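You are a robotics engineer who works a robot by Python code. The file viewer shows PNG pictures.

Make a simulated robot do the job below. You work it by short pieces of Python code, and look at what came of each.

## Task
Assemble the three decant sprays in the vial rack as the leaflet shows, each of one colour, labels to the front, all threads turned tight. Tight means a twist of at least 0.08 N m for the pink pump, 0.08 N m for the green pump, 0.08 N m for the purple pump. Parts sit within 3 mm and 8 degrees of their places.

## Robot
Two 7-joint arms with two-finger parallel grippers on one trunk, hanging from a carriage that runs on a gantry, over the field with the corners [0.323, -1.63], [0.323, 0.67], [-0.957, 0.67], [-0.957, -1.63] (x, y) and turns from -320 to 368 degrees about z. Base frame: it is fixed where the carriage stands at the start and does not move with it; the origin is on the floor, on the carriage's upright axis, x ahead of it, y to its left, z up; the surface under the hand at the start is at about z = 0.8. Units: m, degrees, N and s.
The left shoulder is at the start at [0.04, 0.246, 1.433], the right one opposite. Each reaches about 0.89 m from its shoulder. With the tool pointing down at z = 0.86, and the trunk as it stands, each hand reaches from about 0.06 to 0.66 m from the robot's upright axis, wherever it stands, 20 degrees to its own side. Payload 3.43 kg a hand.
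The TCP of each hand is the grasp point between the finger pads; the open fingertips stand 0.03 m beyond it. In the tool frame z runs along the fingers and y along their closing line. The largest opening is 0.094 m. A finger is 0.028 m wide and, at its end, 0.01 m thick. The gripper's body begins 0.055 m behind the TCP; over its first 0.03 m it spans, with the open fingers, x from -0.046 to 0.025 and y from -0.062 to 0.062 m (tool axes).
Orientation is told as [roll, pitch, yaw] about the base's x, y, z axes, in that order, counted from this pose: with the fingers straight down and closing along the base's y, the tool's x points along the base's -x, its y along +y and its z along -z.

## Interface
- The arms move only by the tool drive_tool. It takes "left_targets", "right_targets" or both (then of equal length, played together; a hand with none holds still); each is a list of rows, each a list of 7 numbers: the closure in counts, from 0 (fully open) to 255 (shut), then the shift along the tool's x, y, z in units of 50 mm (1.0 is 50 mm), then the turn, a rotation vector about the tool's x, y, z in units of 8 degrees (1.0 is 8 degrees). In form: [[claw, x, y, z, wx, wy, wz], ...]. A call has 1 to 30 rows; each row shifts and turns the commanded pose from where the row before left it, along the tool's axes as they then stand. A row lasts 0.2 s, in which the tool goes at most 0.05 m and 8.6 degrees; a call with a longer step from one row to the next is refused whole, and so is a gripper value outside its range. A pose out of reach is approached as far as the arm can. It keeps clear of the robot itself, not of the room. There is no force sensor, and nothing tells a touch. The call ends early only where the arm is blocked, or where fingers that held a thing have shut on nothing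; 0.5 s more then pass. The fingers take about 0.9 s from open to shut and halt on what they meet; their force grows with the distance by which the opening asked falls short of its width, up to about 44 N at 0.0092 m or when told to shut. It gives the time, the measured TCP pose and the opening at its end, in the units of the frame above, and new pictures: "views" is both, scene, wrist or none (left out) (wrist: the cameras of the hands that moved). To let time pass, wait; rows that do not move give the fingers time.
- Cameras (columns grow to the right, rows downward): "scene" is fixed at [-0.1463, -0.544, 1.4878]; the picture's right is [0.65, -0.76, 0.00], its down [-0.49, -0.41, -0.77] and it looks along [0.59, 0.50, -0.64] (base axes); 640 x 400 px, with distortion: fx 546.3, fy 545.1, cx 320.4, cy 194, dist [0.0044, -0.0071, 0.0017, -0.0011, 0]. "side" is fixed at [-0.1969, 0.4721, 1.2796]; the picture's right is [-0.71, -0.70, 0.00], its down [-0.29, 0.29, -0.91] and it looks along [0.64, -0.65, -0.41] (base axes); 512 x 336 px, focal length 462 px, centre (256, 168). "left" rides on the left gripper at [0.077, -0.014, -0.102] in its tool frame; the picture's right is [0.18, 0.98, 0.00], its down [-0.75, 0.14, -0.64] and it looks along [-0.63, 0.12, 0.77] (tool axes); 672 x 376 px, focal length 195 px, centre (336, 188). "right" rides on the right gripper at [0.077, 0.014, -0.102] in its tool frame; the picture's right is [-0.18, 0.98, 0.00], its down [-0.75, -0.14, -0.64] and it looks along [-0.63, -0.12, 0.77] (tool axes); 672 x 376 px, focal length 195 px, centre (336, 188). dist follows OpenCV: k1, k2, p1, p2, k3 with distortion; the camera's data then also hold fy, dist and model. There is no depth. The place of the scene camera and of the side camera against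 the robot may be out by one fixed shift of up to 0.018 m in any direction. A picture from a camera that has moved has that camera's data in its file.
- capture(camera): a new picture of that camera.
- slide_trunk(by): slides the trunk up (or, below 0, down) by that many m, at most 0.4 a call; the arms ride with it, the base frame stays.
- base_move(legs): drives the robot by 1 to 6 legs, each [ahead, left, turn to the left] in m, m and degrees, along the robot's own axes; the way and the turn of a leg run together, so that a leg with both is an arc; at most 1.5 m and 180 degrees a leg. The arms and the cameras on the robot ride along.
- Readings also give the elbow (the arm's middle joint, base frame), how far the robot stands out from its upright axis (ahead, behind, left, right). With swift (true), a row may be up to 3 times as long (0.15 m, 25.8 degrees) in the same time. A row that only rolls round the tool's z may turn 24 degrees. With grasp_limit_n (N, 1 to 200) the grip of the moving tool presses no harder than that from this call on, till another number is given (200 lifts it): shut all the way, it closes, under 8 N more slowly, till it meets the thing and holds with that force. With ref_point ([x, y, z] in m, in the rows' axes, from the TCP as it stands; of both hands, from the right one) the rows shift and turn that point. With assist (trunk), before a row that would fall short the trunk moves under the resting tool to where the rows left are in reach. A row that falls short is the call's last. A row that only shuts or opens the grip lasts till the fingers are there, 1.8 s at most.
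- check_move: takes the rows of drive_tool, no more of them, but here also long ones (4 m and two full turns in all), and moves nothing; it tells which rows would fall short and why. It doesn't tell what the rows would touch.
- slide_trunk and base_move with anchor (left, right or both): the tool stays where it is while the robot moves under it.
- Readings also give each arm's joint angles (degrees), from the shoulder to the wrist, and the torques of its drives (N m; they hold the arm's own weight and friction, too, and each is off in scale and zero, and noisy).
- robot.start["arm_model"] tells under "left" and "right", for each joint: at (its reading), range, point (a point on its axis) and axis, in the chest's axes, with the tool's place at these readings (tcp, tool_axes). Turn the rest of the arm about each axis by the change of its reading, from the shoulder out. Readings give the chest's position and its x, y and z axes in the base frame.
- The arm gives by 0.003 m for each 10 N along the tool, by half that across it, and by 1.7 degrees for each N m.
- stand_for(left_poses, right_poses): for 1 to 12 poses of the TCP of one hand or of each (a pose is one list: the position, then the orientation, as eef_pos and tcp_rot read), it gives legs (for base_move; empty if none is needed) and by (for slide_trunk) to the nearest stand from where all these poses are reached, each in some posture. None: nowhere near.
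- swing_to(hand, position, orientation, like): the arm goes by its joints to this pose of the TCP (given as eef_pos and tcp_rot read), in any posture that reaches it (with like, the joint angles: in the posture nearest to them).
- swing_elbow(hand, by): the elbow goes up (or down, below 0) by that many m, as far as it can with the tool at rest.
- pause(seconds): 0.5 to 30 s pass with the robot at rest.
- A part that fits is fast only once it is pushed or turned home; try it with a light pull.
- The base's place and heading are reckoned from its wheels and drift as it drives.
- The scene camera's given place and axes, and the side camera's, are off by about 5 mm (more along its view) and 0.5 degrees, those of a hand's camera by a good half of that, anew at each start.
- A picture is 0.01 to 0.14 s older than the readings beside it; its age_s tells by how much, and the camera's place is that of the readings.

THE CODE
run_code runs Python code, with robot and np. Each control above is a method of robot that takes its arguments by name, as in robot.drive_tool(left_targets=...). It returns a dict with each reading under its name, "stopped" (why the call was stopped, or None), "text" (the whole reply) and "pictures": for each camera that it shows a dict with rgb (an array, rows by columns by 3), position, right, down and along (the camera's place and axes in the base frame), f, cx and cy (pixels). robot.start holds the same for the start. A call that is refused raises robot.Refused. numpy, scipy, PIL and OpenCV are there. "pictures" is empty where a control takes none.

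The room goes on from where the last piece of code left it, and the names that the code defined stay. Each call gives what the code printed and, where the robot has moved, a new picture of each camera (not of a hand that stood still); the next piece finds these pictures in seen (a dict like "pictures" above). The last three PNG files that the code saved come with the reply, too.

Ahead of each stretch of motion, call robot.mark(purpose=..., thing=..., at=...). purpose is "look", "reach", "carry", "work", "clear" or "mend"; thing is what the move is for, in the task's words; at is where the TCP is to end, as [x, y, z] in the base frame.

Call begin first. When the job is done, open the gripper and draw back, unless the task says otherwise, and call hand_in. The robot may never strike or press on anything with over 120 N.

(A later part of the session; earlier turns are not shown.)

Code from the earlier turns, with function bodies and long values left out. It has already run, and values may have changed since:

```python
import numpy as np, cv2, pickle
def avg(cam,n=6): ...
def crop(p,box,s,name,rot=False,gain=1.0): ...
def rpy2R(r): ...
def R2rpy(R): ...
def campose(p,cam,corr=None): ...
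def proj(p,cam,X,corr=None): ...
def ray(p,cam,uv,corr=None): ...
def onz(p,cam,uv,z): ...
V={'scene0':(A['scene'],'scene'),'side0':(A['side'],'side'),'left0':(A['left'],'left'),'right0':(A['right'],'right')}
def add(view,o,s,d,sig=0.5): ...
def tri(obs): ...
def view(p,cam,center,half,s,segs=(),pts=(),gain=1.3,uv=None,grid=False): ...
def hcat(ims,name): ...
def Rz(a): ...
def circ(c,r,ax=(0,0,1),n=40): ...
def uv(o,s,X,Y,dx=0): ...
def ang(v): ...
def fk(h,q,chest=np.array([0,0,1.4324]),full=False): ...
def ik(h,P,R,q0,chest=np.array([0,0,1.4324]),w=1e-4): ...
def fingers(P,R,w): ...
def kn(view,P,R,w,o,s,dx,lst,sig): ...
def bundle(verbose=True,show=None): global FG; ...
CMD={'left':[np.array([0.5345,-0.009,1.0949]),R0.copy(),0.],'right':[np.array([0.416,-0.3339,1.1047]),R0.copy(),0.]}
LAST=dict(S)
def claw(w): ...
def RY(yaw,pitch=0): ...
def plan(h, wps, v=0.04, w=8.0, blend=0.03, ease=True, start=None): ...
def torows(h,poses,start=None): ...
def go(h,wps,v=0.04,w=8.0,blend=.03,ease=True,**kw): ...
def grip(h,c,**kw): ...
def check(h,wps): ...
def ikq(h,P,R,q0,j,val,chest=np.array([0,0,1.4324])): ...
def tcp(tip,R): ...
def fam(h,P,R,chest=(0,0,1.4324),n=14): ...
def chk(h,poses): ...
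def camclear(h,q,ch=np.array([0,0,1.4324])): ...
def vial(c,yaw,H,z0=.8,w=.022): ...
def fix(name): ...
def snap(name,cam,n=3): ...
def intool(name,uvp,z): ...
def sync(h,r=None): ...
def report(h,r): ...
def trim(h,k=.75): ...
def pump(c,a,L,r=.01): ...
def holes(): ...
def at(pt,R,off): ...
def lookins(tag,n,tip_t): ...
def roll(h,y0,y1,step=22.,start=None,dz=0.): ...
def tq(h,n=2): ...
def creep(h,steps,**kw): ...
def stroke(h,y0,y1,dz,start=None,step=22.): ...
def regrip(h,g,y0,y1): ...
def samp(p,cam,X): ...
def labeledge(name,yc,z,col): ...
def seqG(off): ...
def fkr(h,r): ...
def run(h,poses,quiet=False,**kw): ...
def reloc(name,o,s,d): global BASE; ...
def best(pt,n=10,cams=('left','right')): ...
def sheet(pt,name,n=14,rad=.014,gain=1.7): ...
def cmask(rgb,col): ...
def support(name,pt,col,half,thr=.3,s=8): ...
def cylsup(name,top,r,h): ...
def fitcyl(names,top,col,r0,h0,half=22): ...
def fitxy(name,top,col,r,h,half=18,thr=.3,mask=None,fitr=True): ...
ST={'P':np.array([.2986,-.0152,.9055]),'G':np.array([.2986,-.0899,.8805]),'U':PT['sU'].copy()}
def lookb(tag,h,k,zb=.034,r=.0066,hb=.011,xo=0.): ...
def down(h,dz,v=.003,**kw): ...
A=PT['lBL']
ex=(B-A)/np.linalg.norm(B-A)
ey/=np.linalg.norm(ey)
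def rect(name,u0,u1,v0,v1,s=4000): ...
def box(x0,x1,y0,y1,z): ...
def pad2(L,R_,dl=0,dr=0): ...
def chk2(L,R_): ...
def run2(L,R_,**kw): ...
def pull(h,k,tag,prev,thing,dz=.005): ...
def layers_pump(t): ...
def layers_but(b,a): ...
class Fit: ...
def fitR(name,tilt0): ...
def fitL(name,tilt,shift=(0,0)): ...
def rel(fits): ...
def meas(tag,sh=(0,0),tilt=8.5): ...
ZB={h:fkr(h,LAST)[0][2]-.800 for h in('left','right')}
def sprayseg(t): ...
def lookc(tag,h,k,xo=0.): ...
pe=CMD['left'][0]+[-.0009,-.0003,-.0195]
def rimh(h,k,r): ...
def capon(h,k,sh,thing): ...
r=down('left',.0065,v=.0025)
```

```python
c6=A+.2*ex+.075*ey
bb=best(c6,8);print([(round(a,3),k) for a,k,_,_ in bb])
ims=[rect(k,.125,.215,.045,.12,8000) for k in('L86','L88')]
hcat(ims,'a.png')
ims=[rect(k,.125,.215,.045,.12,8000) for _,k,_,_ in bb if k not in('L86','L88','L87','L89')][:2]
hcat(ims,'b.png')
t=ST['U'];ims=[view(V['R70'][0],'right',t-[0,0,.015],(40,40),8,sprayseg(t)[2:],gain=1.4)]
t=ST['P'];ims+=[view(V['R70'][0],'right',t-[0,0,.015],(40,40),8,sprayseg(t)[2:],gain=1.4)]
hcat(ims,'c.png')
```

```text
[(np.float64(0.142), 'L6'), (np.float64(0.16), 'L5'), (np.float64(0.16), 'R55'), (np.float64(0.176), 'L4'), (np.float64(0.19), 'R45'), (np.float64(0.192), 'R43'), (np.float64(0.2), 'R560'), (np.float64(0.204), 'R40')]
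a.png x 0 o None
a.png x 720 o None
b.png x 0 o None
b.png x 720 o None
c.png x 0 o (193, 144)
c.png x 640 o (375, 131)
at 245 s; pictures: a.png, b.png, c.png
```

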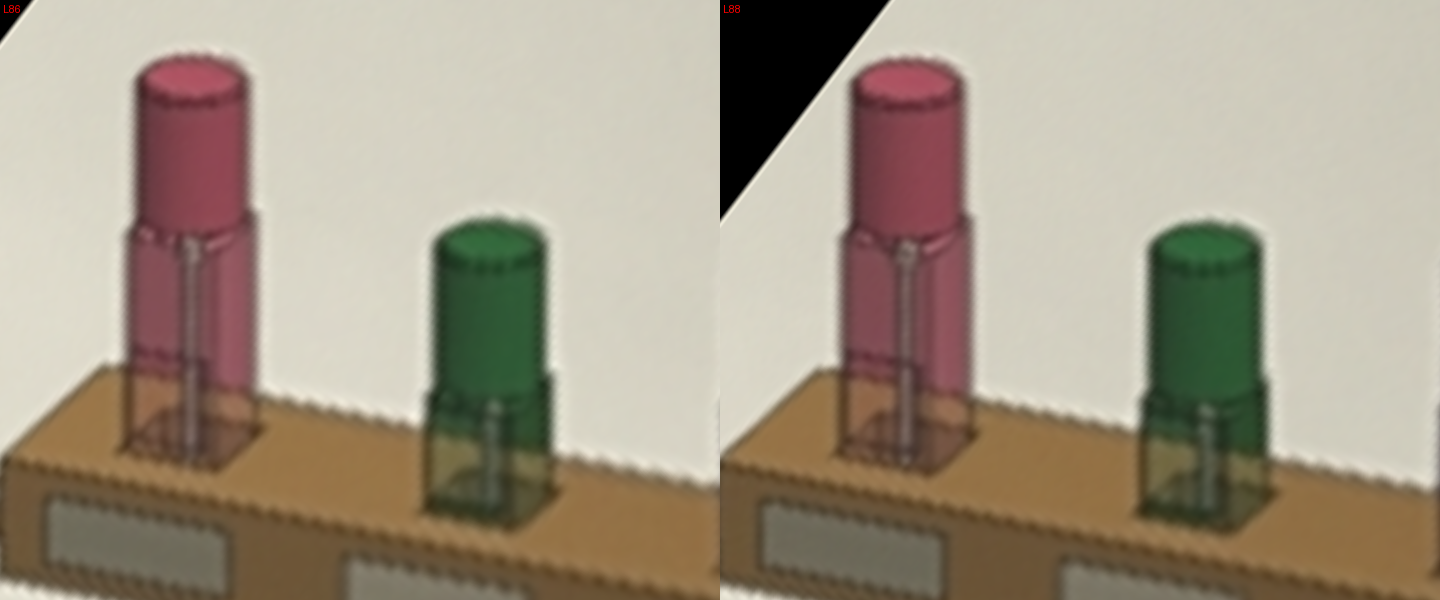

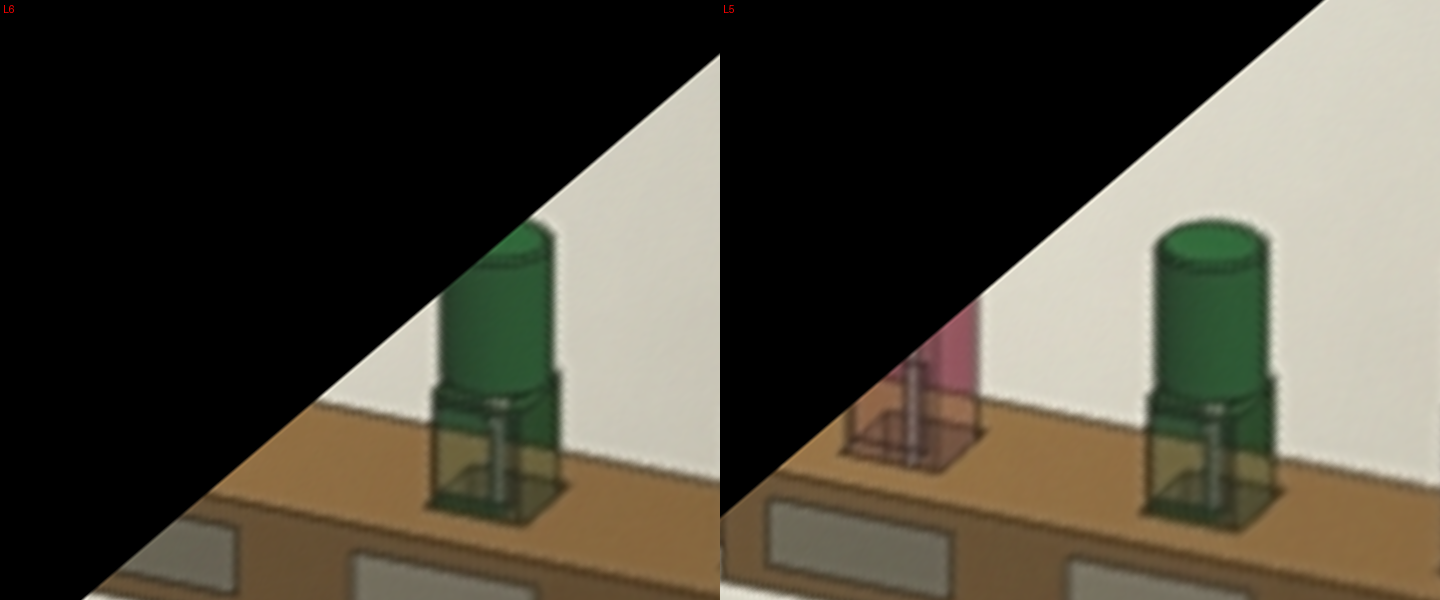

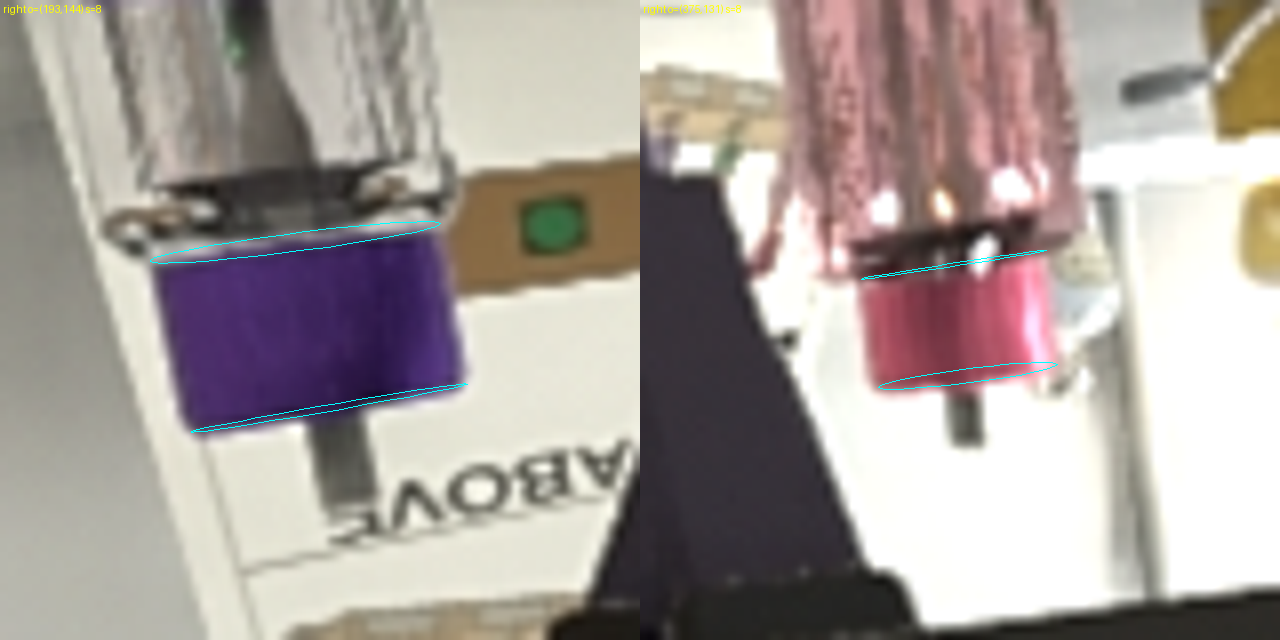

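```python
pe=CMD['left'][0]-[0,0,.0046]
robot.mark(purpose='carry',thing='pink spray',at=pe.tolist())
run('left',plan('left',[(pe,None,None)],v=.003,ease=False))
robot.mark(purpose='clear',thing='pink cap',at=pe.tolist())
grip('left',claw(.04))
tgt=ST['G']+[-.0005,-.0003,.007+ZB['right']+.007]
p0=CMD['right'][0].copy()
PL=plan('left',[(pe+[0,0,.04],None,None),([.28,.20,.985],None,claw(.05))],v=.035,blend=.012)
PR=plan('right',[(p0+[-.006,.003,.05],None,None),(tgt+[.02,-.012,.014],None,None),(tgt,None,None)],v=.028,blend=.02)
L_,R_=pad2(PL,PR,dr=2)
if chk2(L_,R_):
    robot.mark(purpose='carry',thing='green cap',at=tgt.tolist())
    run2(L_,R_)
    lookc('105','right','G')
```

```text
left t 245.8 stop None fk [ 0.298  -0.0148  0.9273] err [ 0.3  0.9 -1.1] read-fk [-0.7 -0.   1.5] rot [  -0.1    0.2 -180. ] erot [ 0.05 -0.19  0.  ] w 0.0241 
   q [70.5, 2.2, -119.1, 94.6, -61.7, -21.9, 1.8] tq [15.82, -3.35, 9.33, 3.93, 0.03, -0.41, 0.08] chest z 1.4546
left t 246.5 stop None fk [ 0.2979 -0.0152  0.9273] err [ 0.3  0.4 -1.1] read-fk [-0.6  0.3  1.6] rot [   0.     0.2 -180. ] erot [-0.04 -0.18  0.04] w 0.04 
   q [70.5, 2.2, -119.1, 94.6, -61.6, -21.9, 1.8] tq [16.02, -3.5, 8.99, 4.1, -0.01, -0.46, 0.11] chest z 1.4546
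12 every row is in reach
left t 249.3 stop None fk [0.2795 0.2007 0.9854] err [-0.5  0.7  0.4] read-fk [0.6 0.2 0. ] rot [ -0.1   0.2 180. ] erot [ 0.14 -0.19 -0.01] w 0.0486 
   q [81.0, 41.2, -125.6, 124.6, -57.5, -28.3, -12.9] tq [13.93, -0.66, 7.23, 4.55, -0.01, -0.55, 0.15] chest z 1.4545
right t 249.3 stop None fk [ 0.2987 -0.089   0.9376] err [ 0.5  1.1 -0.1] read-fk [-0.3 -1.3 -0.3] rot [-0.  -0.  45.9] erot [ 0.03 -0.03 -0.1 ] w 0.0242 
   q [63.4, 24.5, -108.5, 106.9, -67.8, -31.6, 124.4] tq [13.28, -0.38, 7.24, 4.46, 0.03, 0.15, -0.04] chest z 1.4545
cap rim [ 0.2987 -0.0889  0.8943] vs collar foot mm [ 0.1  0.8 34.9]
a.png x 0 o (310, 104)
a.png x 520 o (258, 200)
a.png x 1032 o (263, 175)
b.png x 0 o (310, 104)
b.png x 520 o (258, 200)
b.png x 1032 o (263, 175)
at 249 s; pictures: scene, right, left, side, a.png, b.png
```

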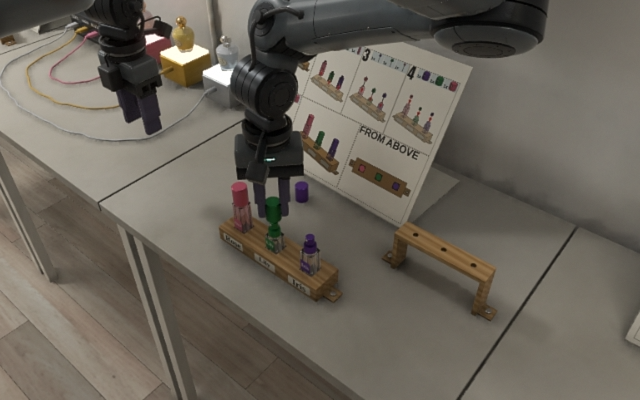

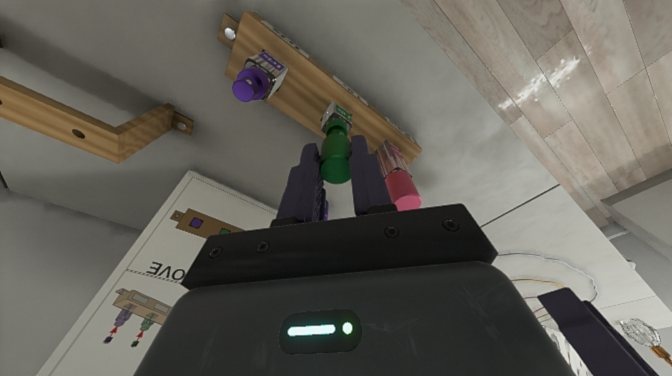

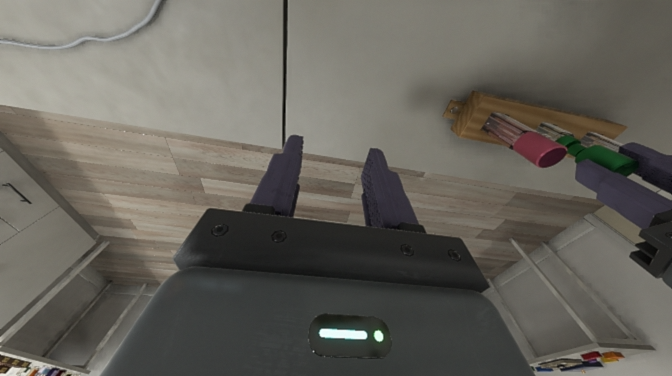

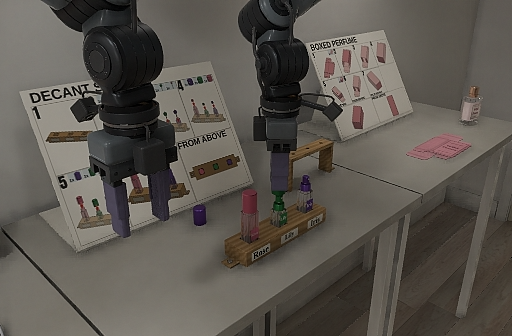

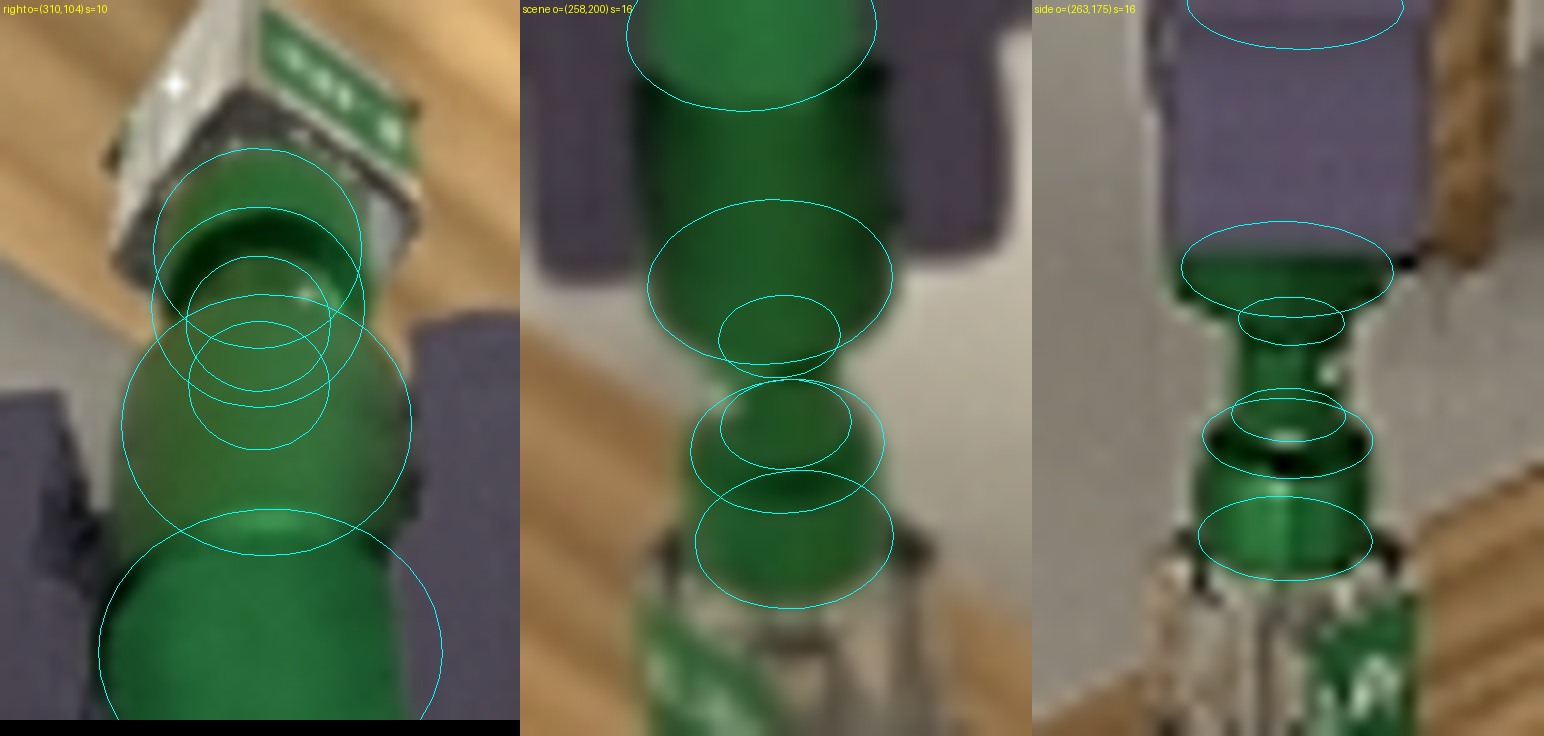

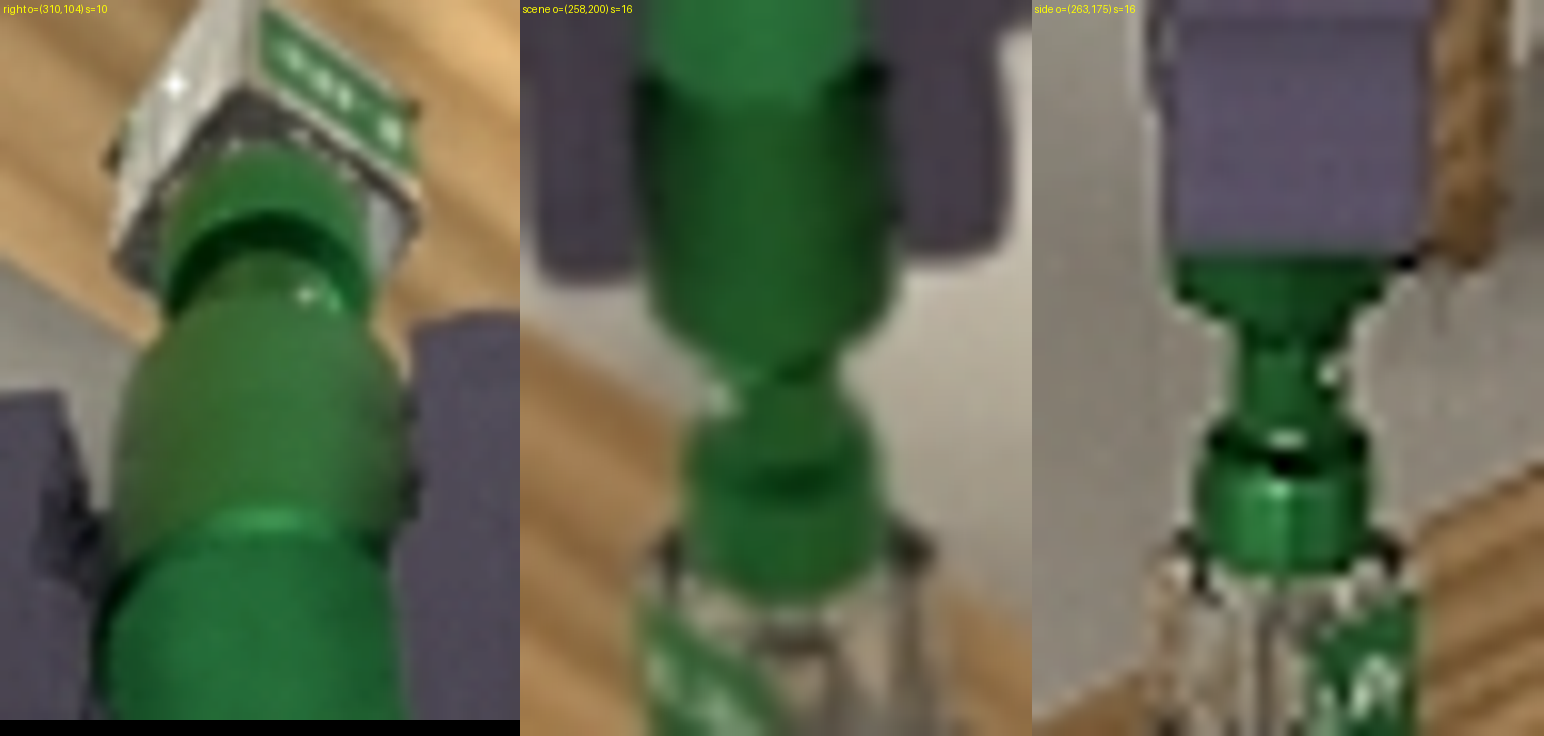

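```python
pe=CMD['right'][0]+[-.001,0,-.0195]
robot.mark(purpose='carry',thing='green cap',at=pe.tolist())
go('right',[(pe,None,None)],v=.008)
lookc('106','right','G')
```

```text
right t 250.4 stop None fk [ 0.2973 -0.09    0.9173] err [ 0.2  0.  -0.9] read-fk [-0.5 -0.2  1.6] rot [-0.1  0.  45.8] erot [-0.05 -0.02 -0.16] w 0.0242 
   q [62.1, 23.9, -110.3, 104.0, -64.4, -32.2, 121.7] tq [13.43, -0.66, 7.56, 4.72, 0.02, 0.09, 0.07] chest z 1.4549
cap rim [ 0.2974 -0.0901  0.874 ] vs collar foot mm [-1.3 -0.3 14.6]
a.png x 0 o (310, 111)
a.png x 520 o (259, 205)
a.png x 1032 o (263, 180)
b.png x 0 o (310, 111)
b.png x 520 o (259, 205)
b.png x 1032 o (263, 180)
at 250 s; pictures: scene, right, side, a.png, b.png
```

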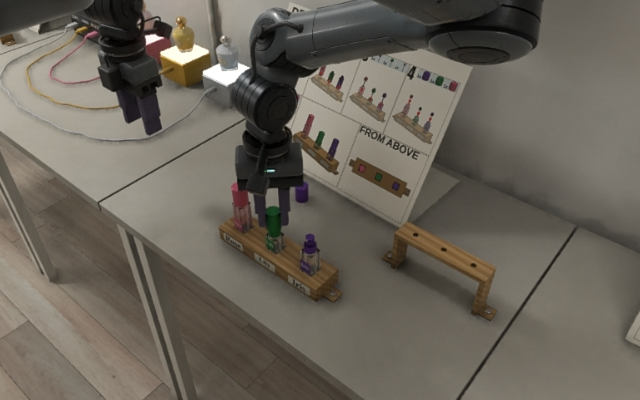

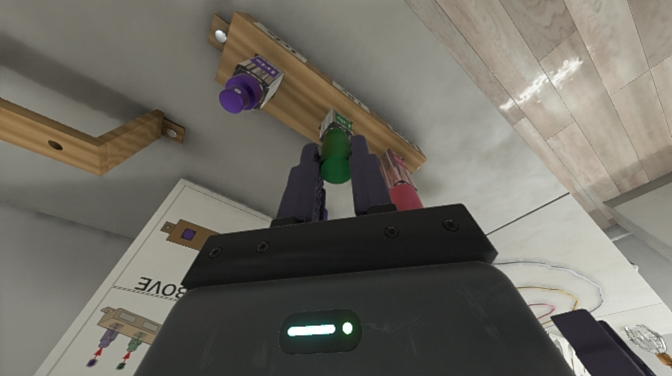

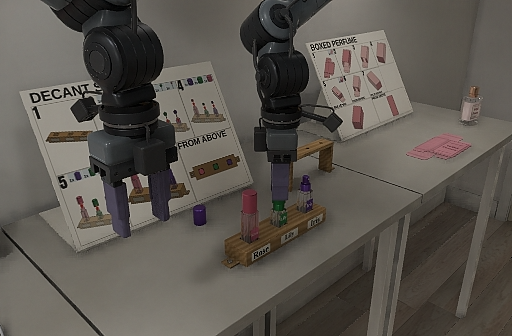

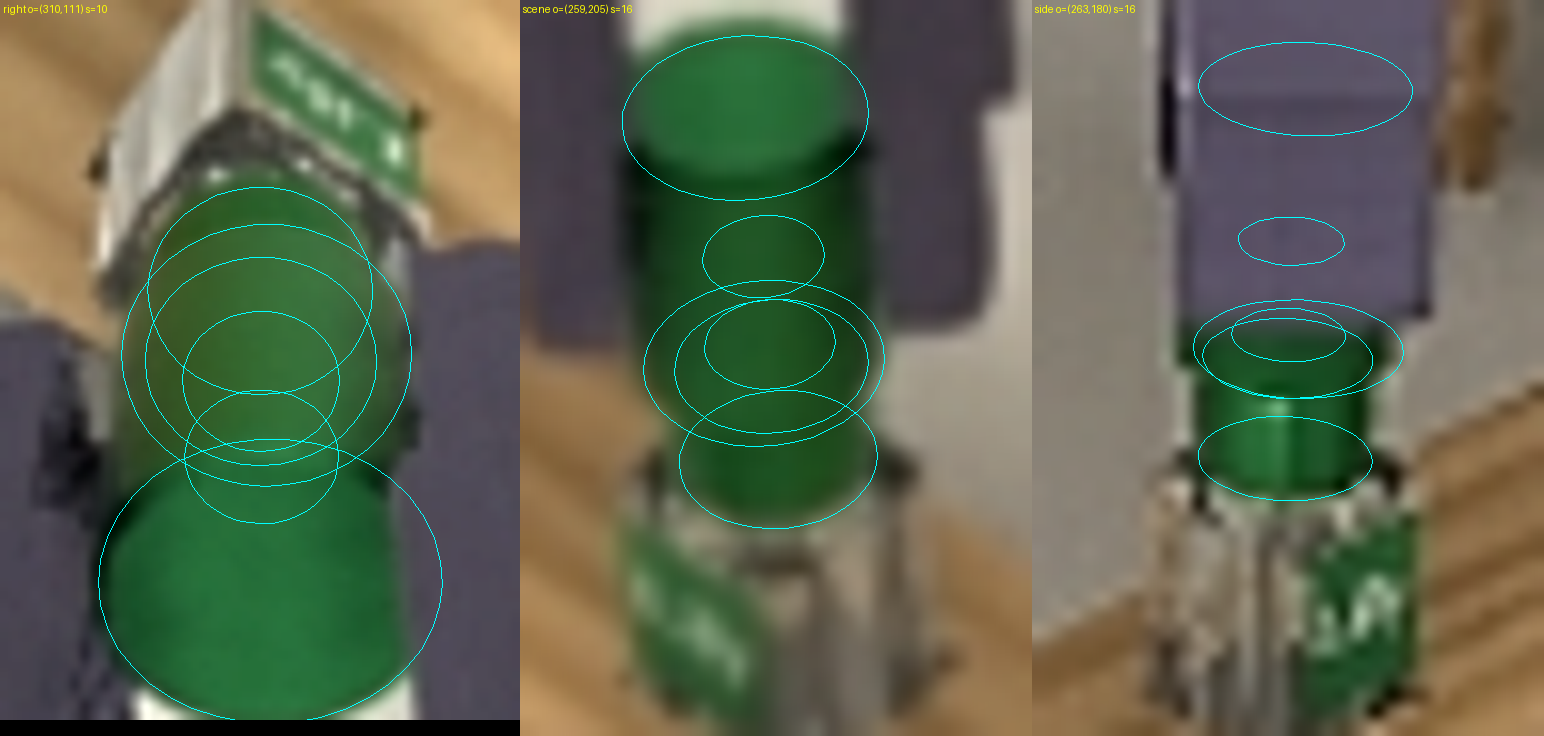

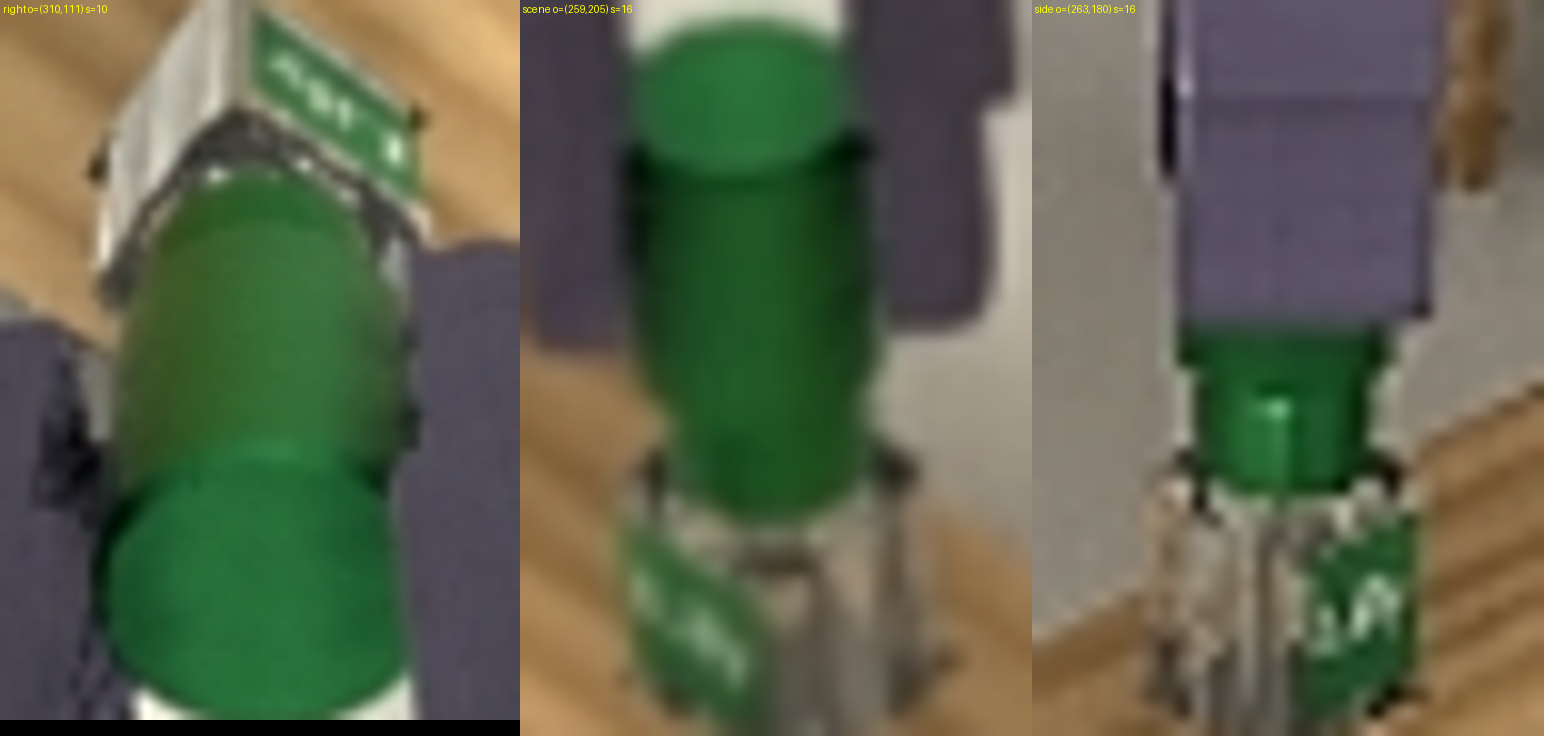

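```python
a,e=capon('right','G',(.0002,0),'green cap')
if a<.004:
    r=down('right',.0055,v=.0025);print(rimh('right','G',r))
lookc('107','right','G')
if a<.004: zs=pull('right','G','108','107','green cap')
```

```text
right t 251.3 stop None fk [ 0.2985 -0.0903  0.9124] err [ 1.2 -0.2 -0.8] read-fk [0.4 0.4 0.6] rot [-0.1 -0.  45.8] erot [-0.04 -0.08 -0.2 ] w 0.0242 
   q [61.7, 23.8, -110.5, 103.1, -63.6, -32.3, 120.8] tq [13.0, -1.36, 7.36, 4.7, 0.08, 0.07, -0.04] chest z 1.4549
rim 0.009673518390441949 give -0.0008265153776969569
right t 252.2 stop None fk [ 0.2979 -0.0903  0.9036] err [ 0.6 -0.2  0.9] read-fk [0.1 1.2 2.1] rot [ 0.   0.  45.9] erot [ 0.01  0.02 -0.14] w 0.0242 
   q [60.8, 23.6, -110.8, 101.7, -62.3, -32.5, 119.3] tq [11.69, -1.16, 6.14, 3.05, 0.27, -0.04, -0.01] chest z 1.4551
rim 0.0008667431130219283 give 0.0008667615657877992
right t 252.9 stop None fk [ 0.297  -0.0898  0.9022] err [-0.4  0.3  5. ] read-fk [ 0.4 -1.   1.4] rot [ 0.1  0.2 46. ] erot [-0.05  0.2   0.01] w 0.0242 
   q [60.6, 23.4, -110.8, 101.4, -62.3, -32.4, 119.1] tq [9.76, -0.29, 4.53, 0.5, 0.6, -0.3, 0.01] chest z 1.4552
(np.float64(-0.0005122526202427924), np.float64(0.004987480501861041))
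cap rim [ 0.2968 -0.0898  0.8589] vs collar foot mm [-1.8 -0.  -0.5]
a.png x 0 o (310, 115)
a.png x 520 o (259, 209)
a.png x 1032 o (263, 183)
b.png x 0 o (310, 115)
b.png x 520 o (259, 209)
b.png x 1032 o (263, 183)
right t 254.0 stop None fk [ 0.2978 -0.09    0.9066] err [ 0.4  0.  -0.6] read-fk [1.4 0.7 1.3] rot [ 0.1  0.1 46. ] erot [-0.02  0.14 -0.03] w 0.0242 
   q [60.9, 23.7, -110.4, 102.1, -63.0, -32.4, 119.6] tq [13.07, -0.96, 7.32, 4.14, 0.14, -0.01, -0.04] chest z 1.4548
a.png x 0 o (261, 204)
a.png x 392 o (261, 204)
a.png x 784 o (265, 178)
a.png x 1176 o (265, 178)
at 254 s; pictures: scene, right, side, b.png, a.png
```

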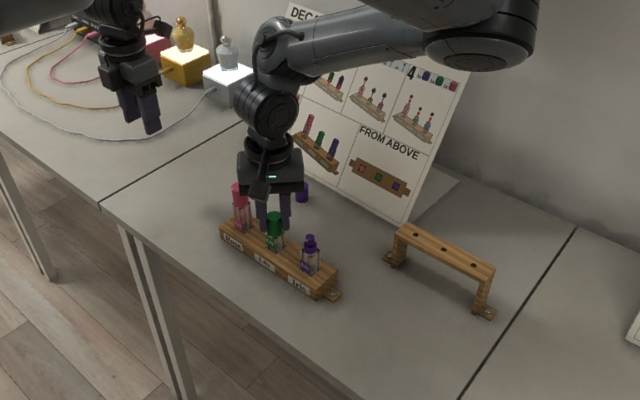

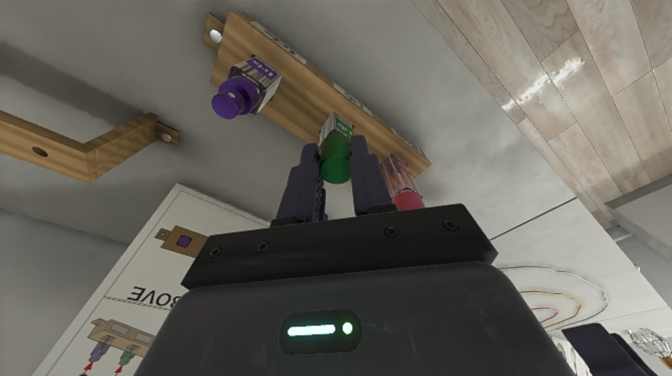

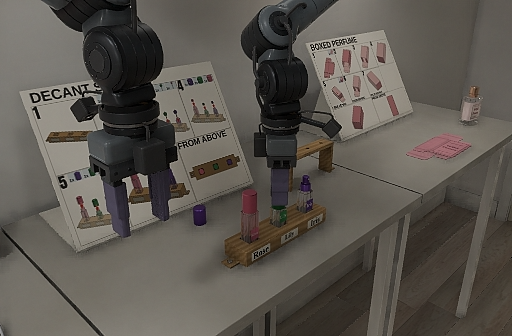

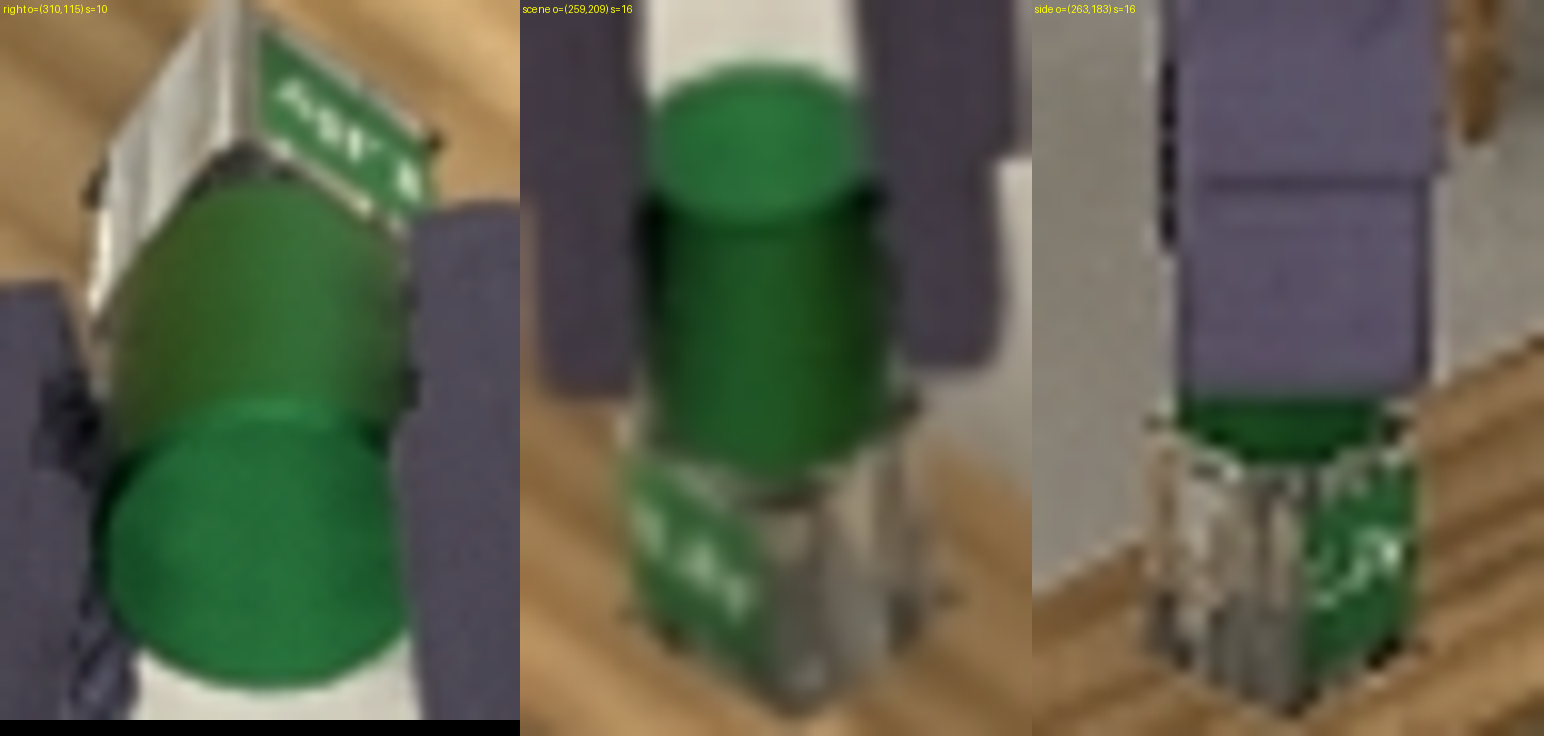

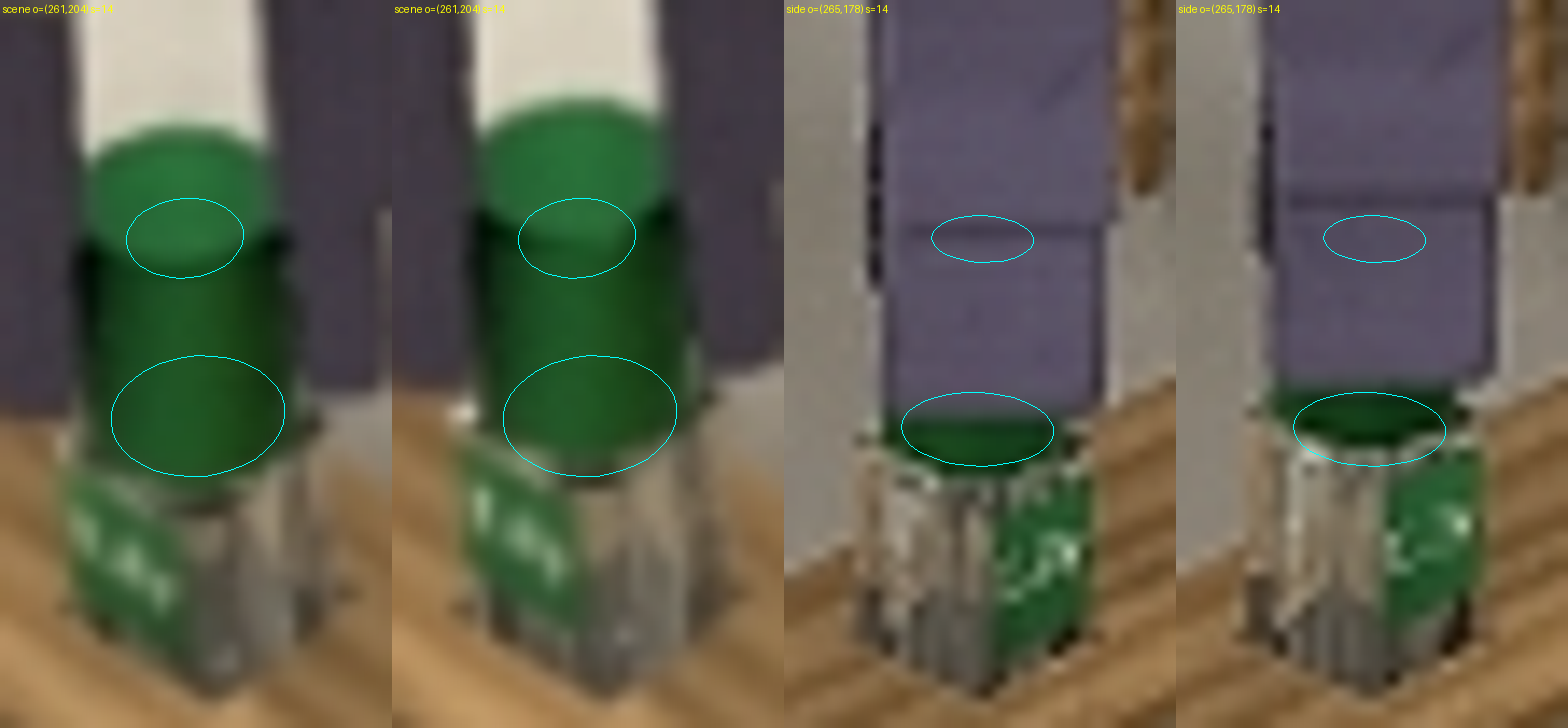

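```python
pe=CMD['right'][0]-[0,0,.0048]
robot.mark(purpose='carry',thing='green spray',at=pe.tolist())
run('right',plan('right',[(pe,None,None)],v=.003,ease=False))
robot.mark(purpose='clear',thing='green cap',at=pe.tolist())
grip('right',claw(.038))
gU=np.array([.4430,-.0188,.8435])
ps=plan('right',[(pe+[0,0,.034],None,None),([gU[0],gU[1],.905],None,None),(gU,None,None)],v=.03,blend=.015)
chk('right',ps)
robot.mark(purpose='reach',thing='purple cap',at=gU.tolist())
run('right',ps)
p=snap('R109','right');s=snap('S109','scene');d=snap('D109','side')
P,R=fkr('right',LAST);b=P+R@[0,0,P[2]-.8];sg=[circ(b,.012),circ(b+[0,0,.033],.012)]+fingers(P,R,LAST['right_gripper_width'])
t=ST['U']
hcat([view(p,'right',b+[0,0,.016],(50,40),7,sg,gain=1.6),view(s,'scene',t-[0,0,.008],(12,16),18,sprayseg(t),gain=1.6),view(d,'side',t-[0,0,.008],(12,16),18,sprayseg(t),gain=1.6)],'a.png')
```

```text
right t 254.7 stop None fk [ 0.2973 -0.0903  0.9025] err [-0.  -0.2  0. ] read-fk [ 2.1 -0.1  2.2] rot [ 0.   0.1 45.9] erot [-0.04  0.1  -0.12] w 0.0242 
   q [60.5, 23.6, -110.6, 101.5, -62.4, -32.6, 119.1] tq [12.36, -0.74, 6.99, 3.65, 0.22, 0.13, 0.02] chest z 1.455
right t 255.5 stop None fk [ 0.2986 -0.0902  0.9019] err [ 1.3 -0.1 -0.5] read-fk [ 0.6 -0.1  1.1] rot [ 0.  -0.  45.8] erot [ 0.01 -0.01 -0.18] w 0.0381 
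   q [60.5, 23.6, -110.6, 101.3, -62.2, -32.6, 118.9] tq [13.17, -0.8, 7.35, 4.73, -0.04, 0.15, 0.03] chest z 1.4548
10 every row is in reach
right t 258.0 stop None fk [ 0.4436 -0.0185  0.8437] err [0.6 0.3 0.2] read-fk [0.3 0.6 0.7] rot [ 0.1  0.1 45.9] erot [-0.02  0.09 -0.11] w 0.0381 
   q [59.3, 1.1, -110.0, 53.8, -55.9, -13.4, 98.4] tq [16.64, -3.74, 6.33, 1.92, 0.08, 0.12, 0.01] chest z 1.4552
a.png x 0 o (287, 117)
a.png x 700 o (298, 228)
a.png x 1132 o (293, 168)
at 258 s; pictures: scene, right, side, a.png
```

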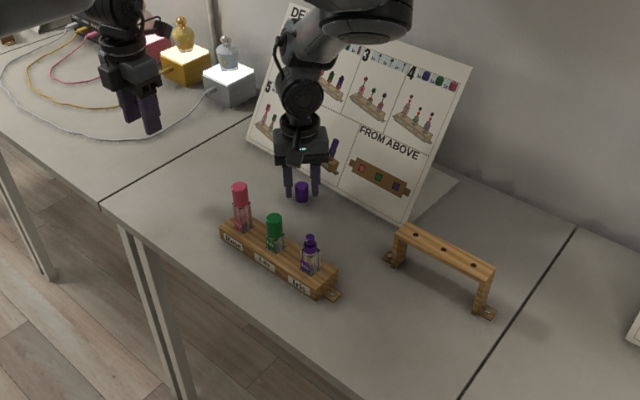

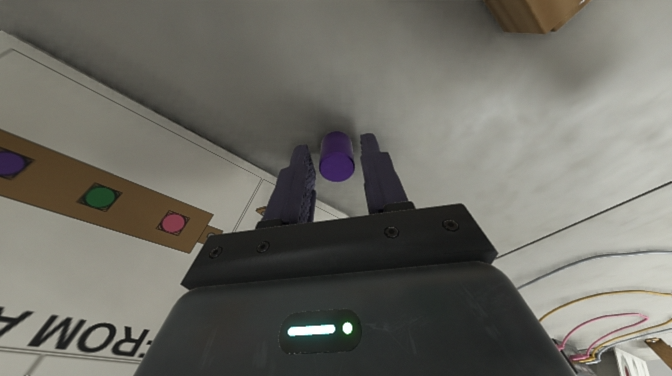

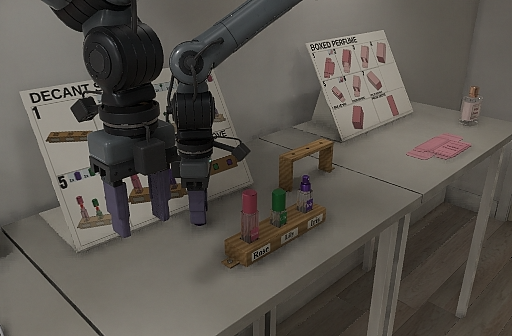

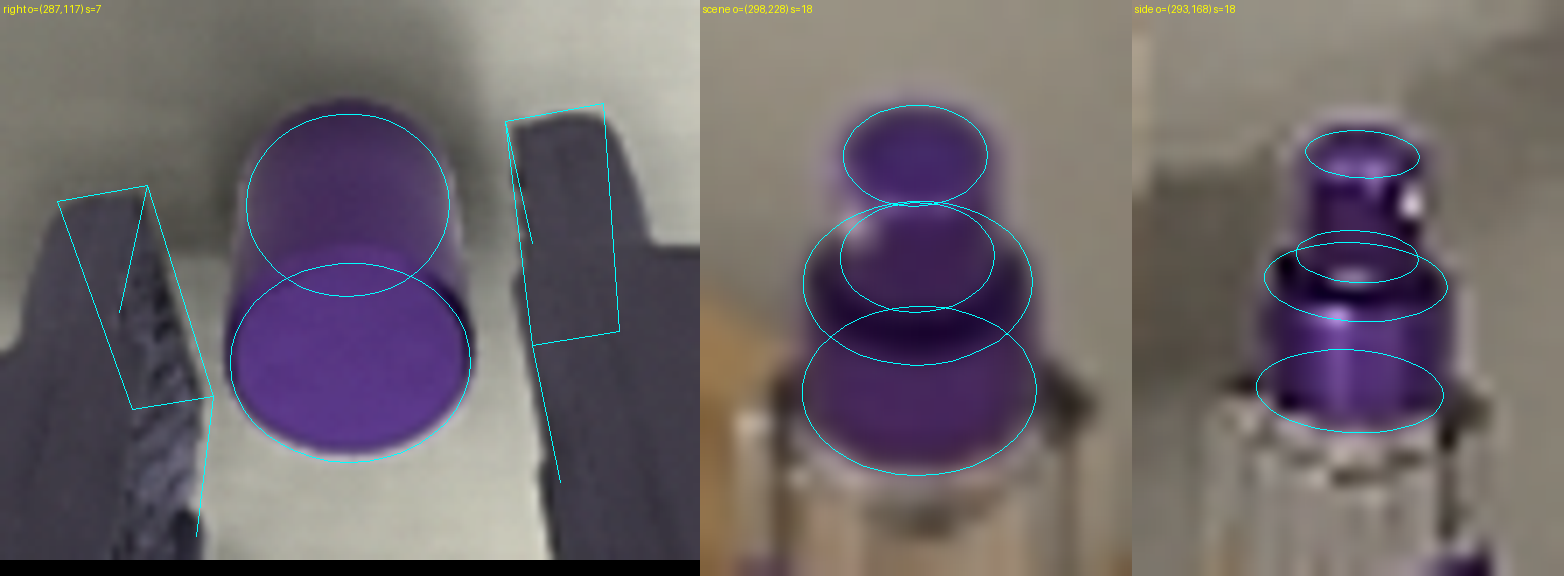

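```python
robot.mark(purpose='reach',thing='purple cap',at=gU.tolist())
grip('right',255)
ZB['right']=fkr('right',LAST)[0][2]-.8
p0,Rf,_=CMD['right'];p0=p0.copy()
tgt=ST['U']+[-.0005,-.0004,.007+ZB['right']+.007]-Rf@[.0012,0,0]
ps=plan('right',[(p0+[-.005,-.005,.05],None,None),(tgt+[.018,.018,.014],None,None),(tgt,None,None)],v=.03,blend=.02)
chk('right',ps)
robot.mark(purpose='carry',thing='purple cap',at=tgt.tolist())
run('right',ps)
lookc('110','right','U',xo=.0012)
```

```text
right t 258.9 stop None fk [ 0.443  -0.0179  0.8435] err [0.  0.9 0. ] read-fk [0.9 0.2 0.8] rot [ 0.   0.1 46. ] erot [-0.05  0.09  0.03] w 0.0246 
   q [59.3, 1.0, -110.1, 53.8, -55.9, -13.4, 98.4] tq [16.8, -3.85, 6.46, 2.0, -0.01, 0.13, 0.01] chest z 1.4552
10 every row is in reach
right t 261.3 stop None fk [ 0.2997 -0.1644  0.9505] err [ 0.8 -0.1 -0.1] read-fk [-0.9  0.4  0.1] rot [ 0.1 -0.  46. ] erot [ 0.07  0.02 -0.04] w 0.0246 
   q [66.0, 38.0, -110.2, 114.3, -64.3, -31.2, 116.7] tq [12.97, 0.33, 7.11, 4.28, 0.01, 0.24, 0.01] chest z 1.4545
cap rim [ 0.2989 -0.1652  0.907 ] vs collar foot mm [ 0.3 -0.4 34.9]
a.png x 0 o (311, 103)
a.png x 520 o (294, 216)
a.png x 1032 o (290, 156)
b.png x 0 o (311, 103)
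b.png x 520 o (294, 216)
b.png x 1032 o (290, 156)
at 261 s; pictures: scene, right, side, a.png, b.png
```

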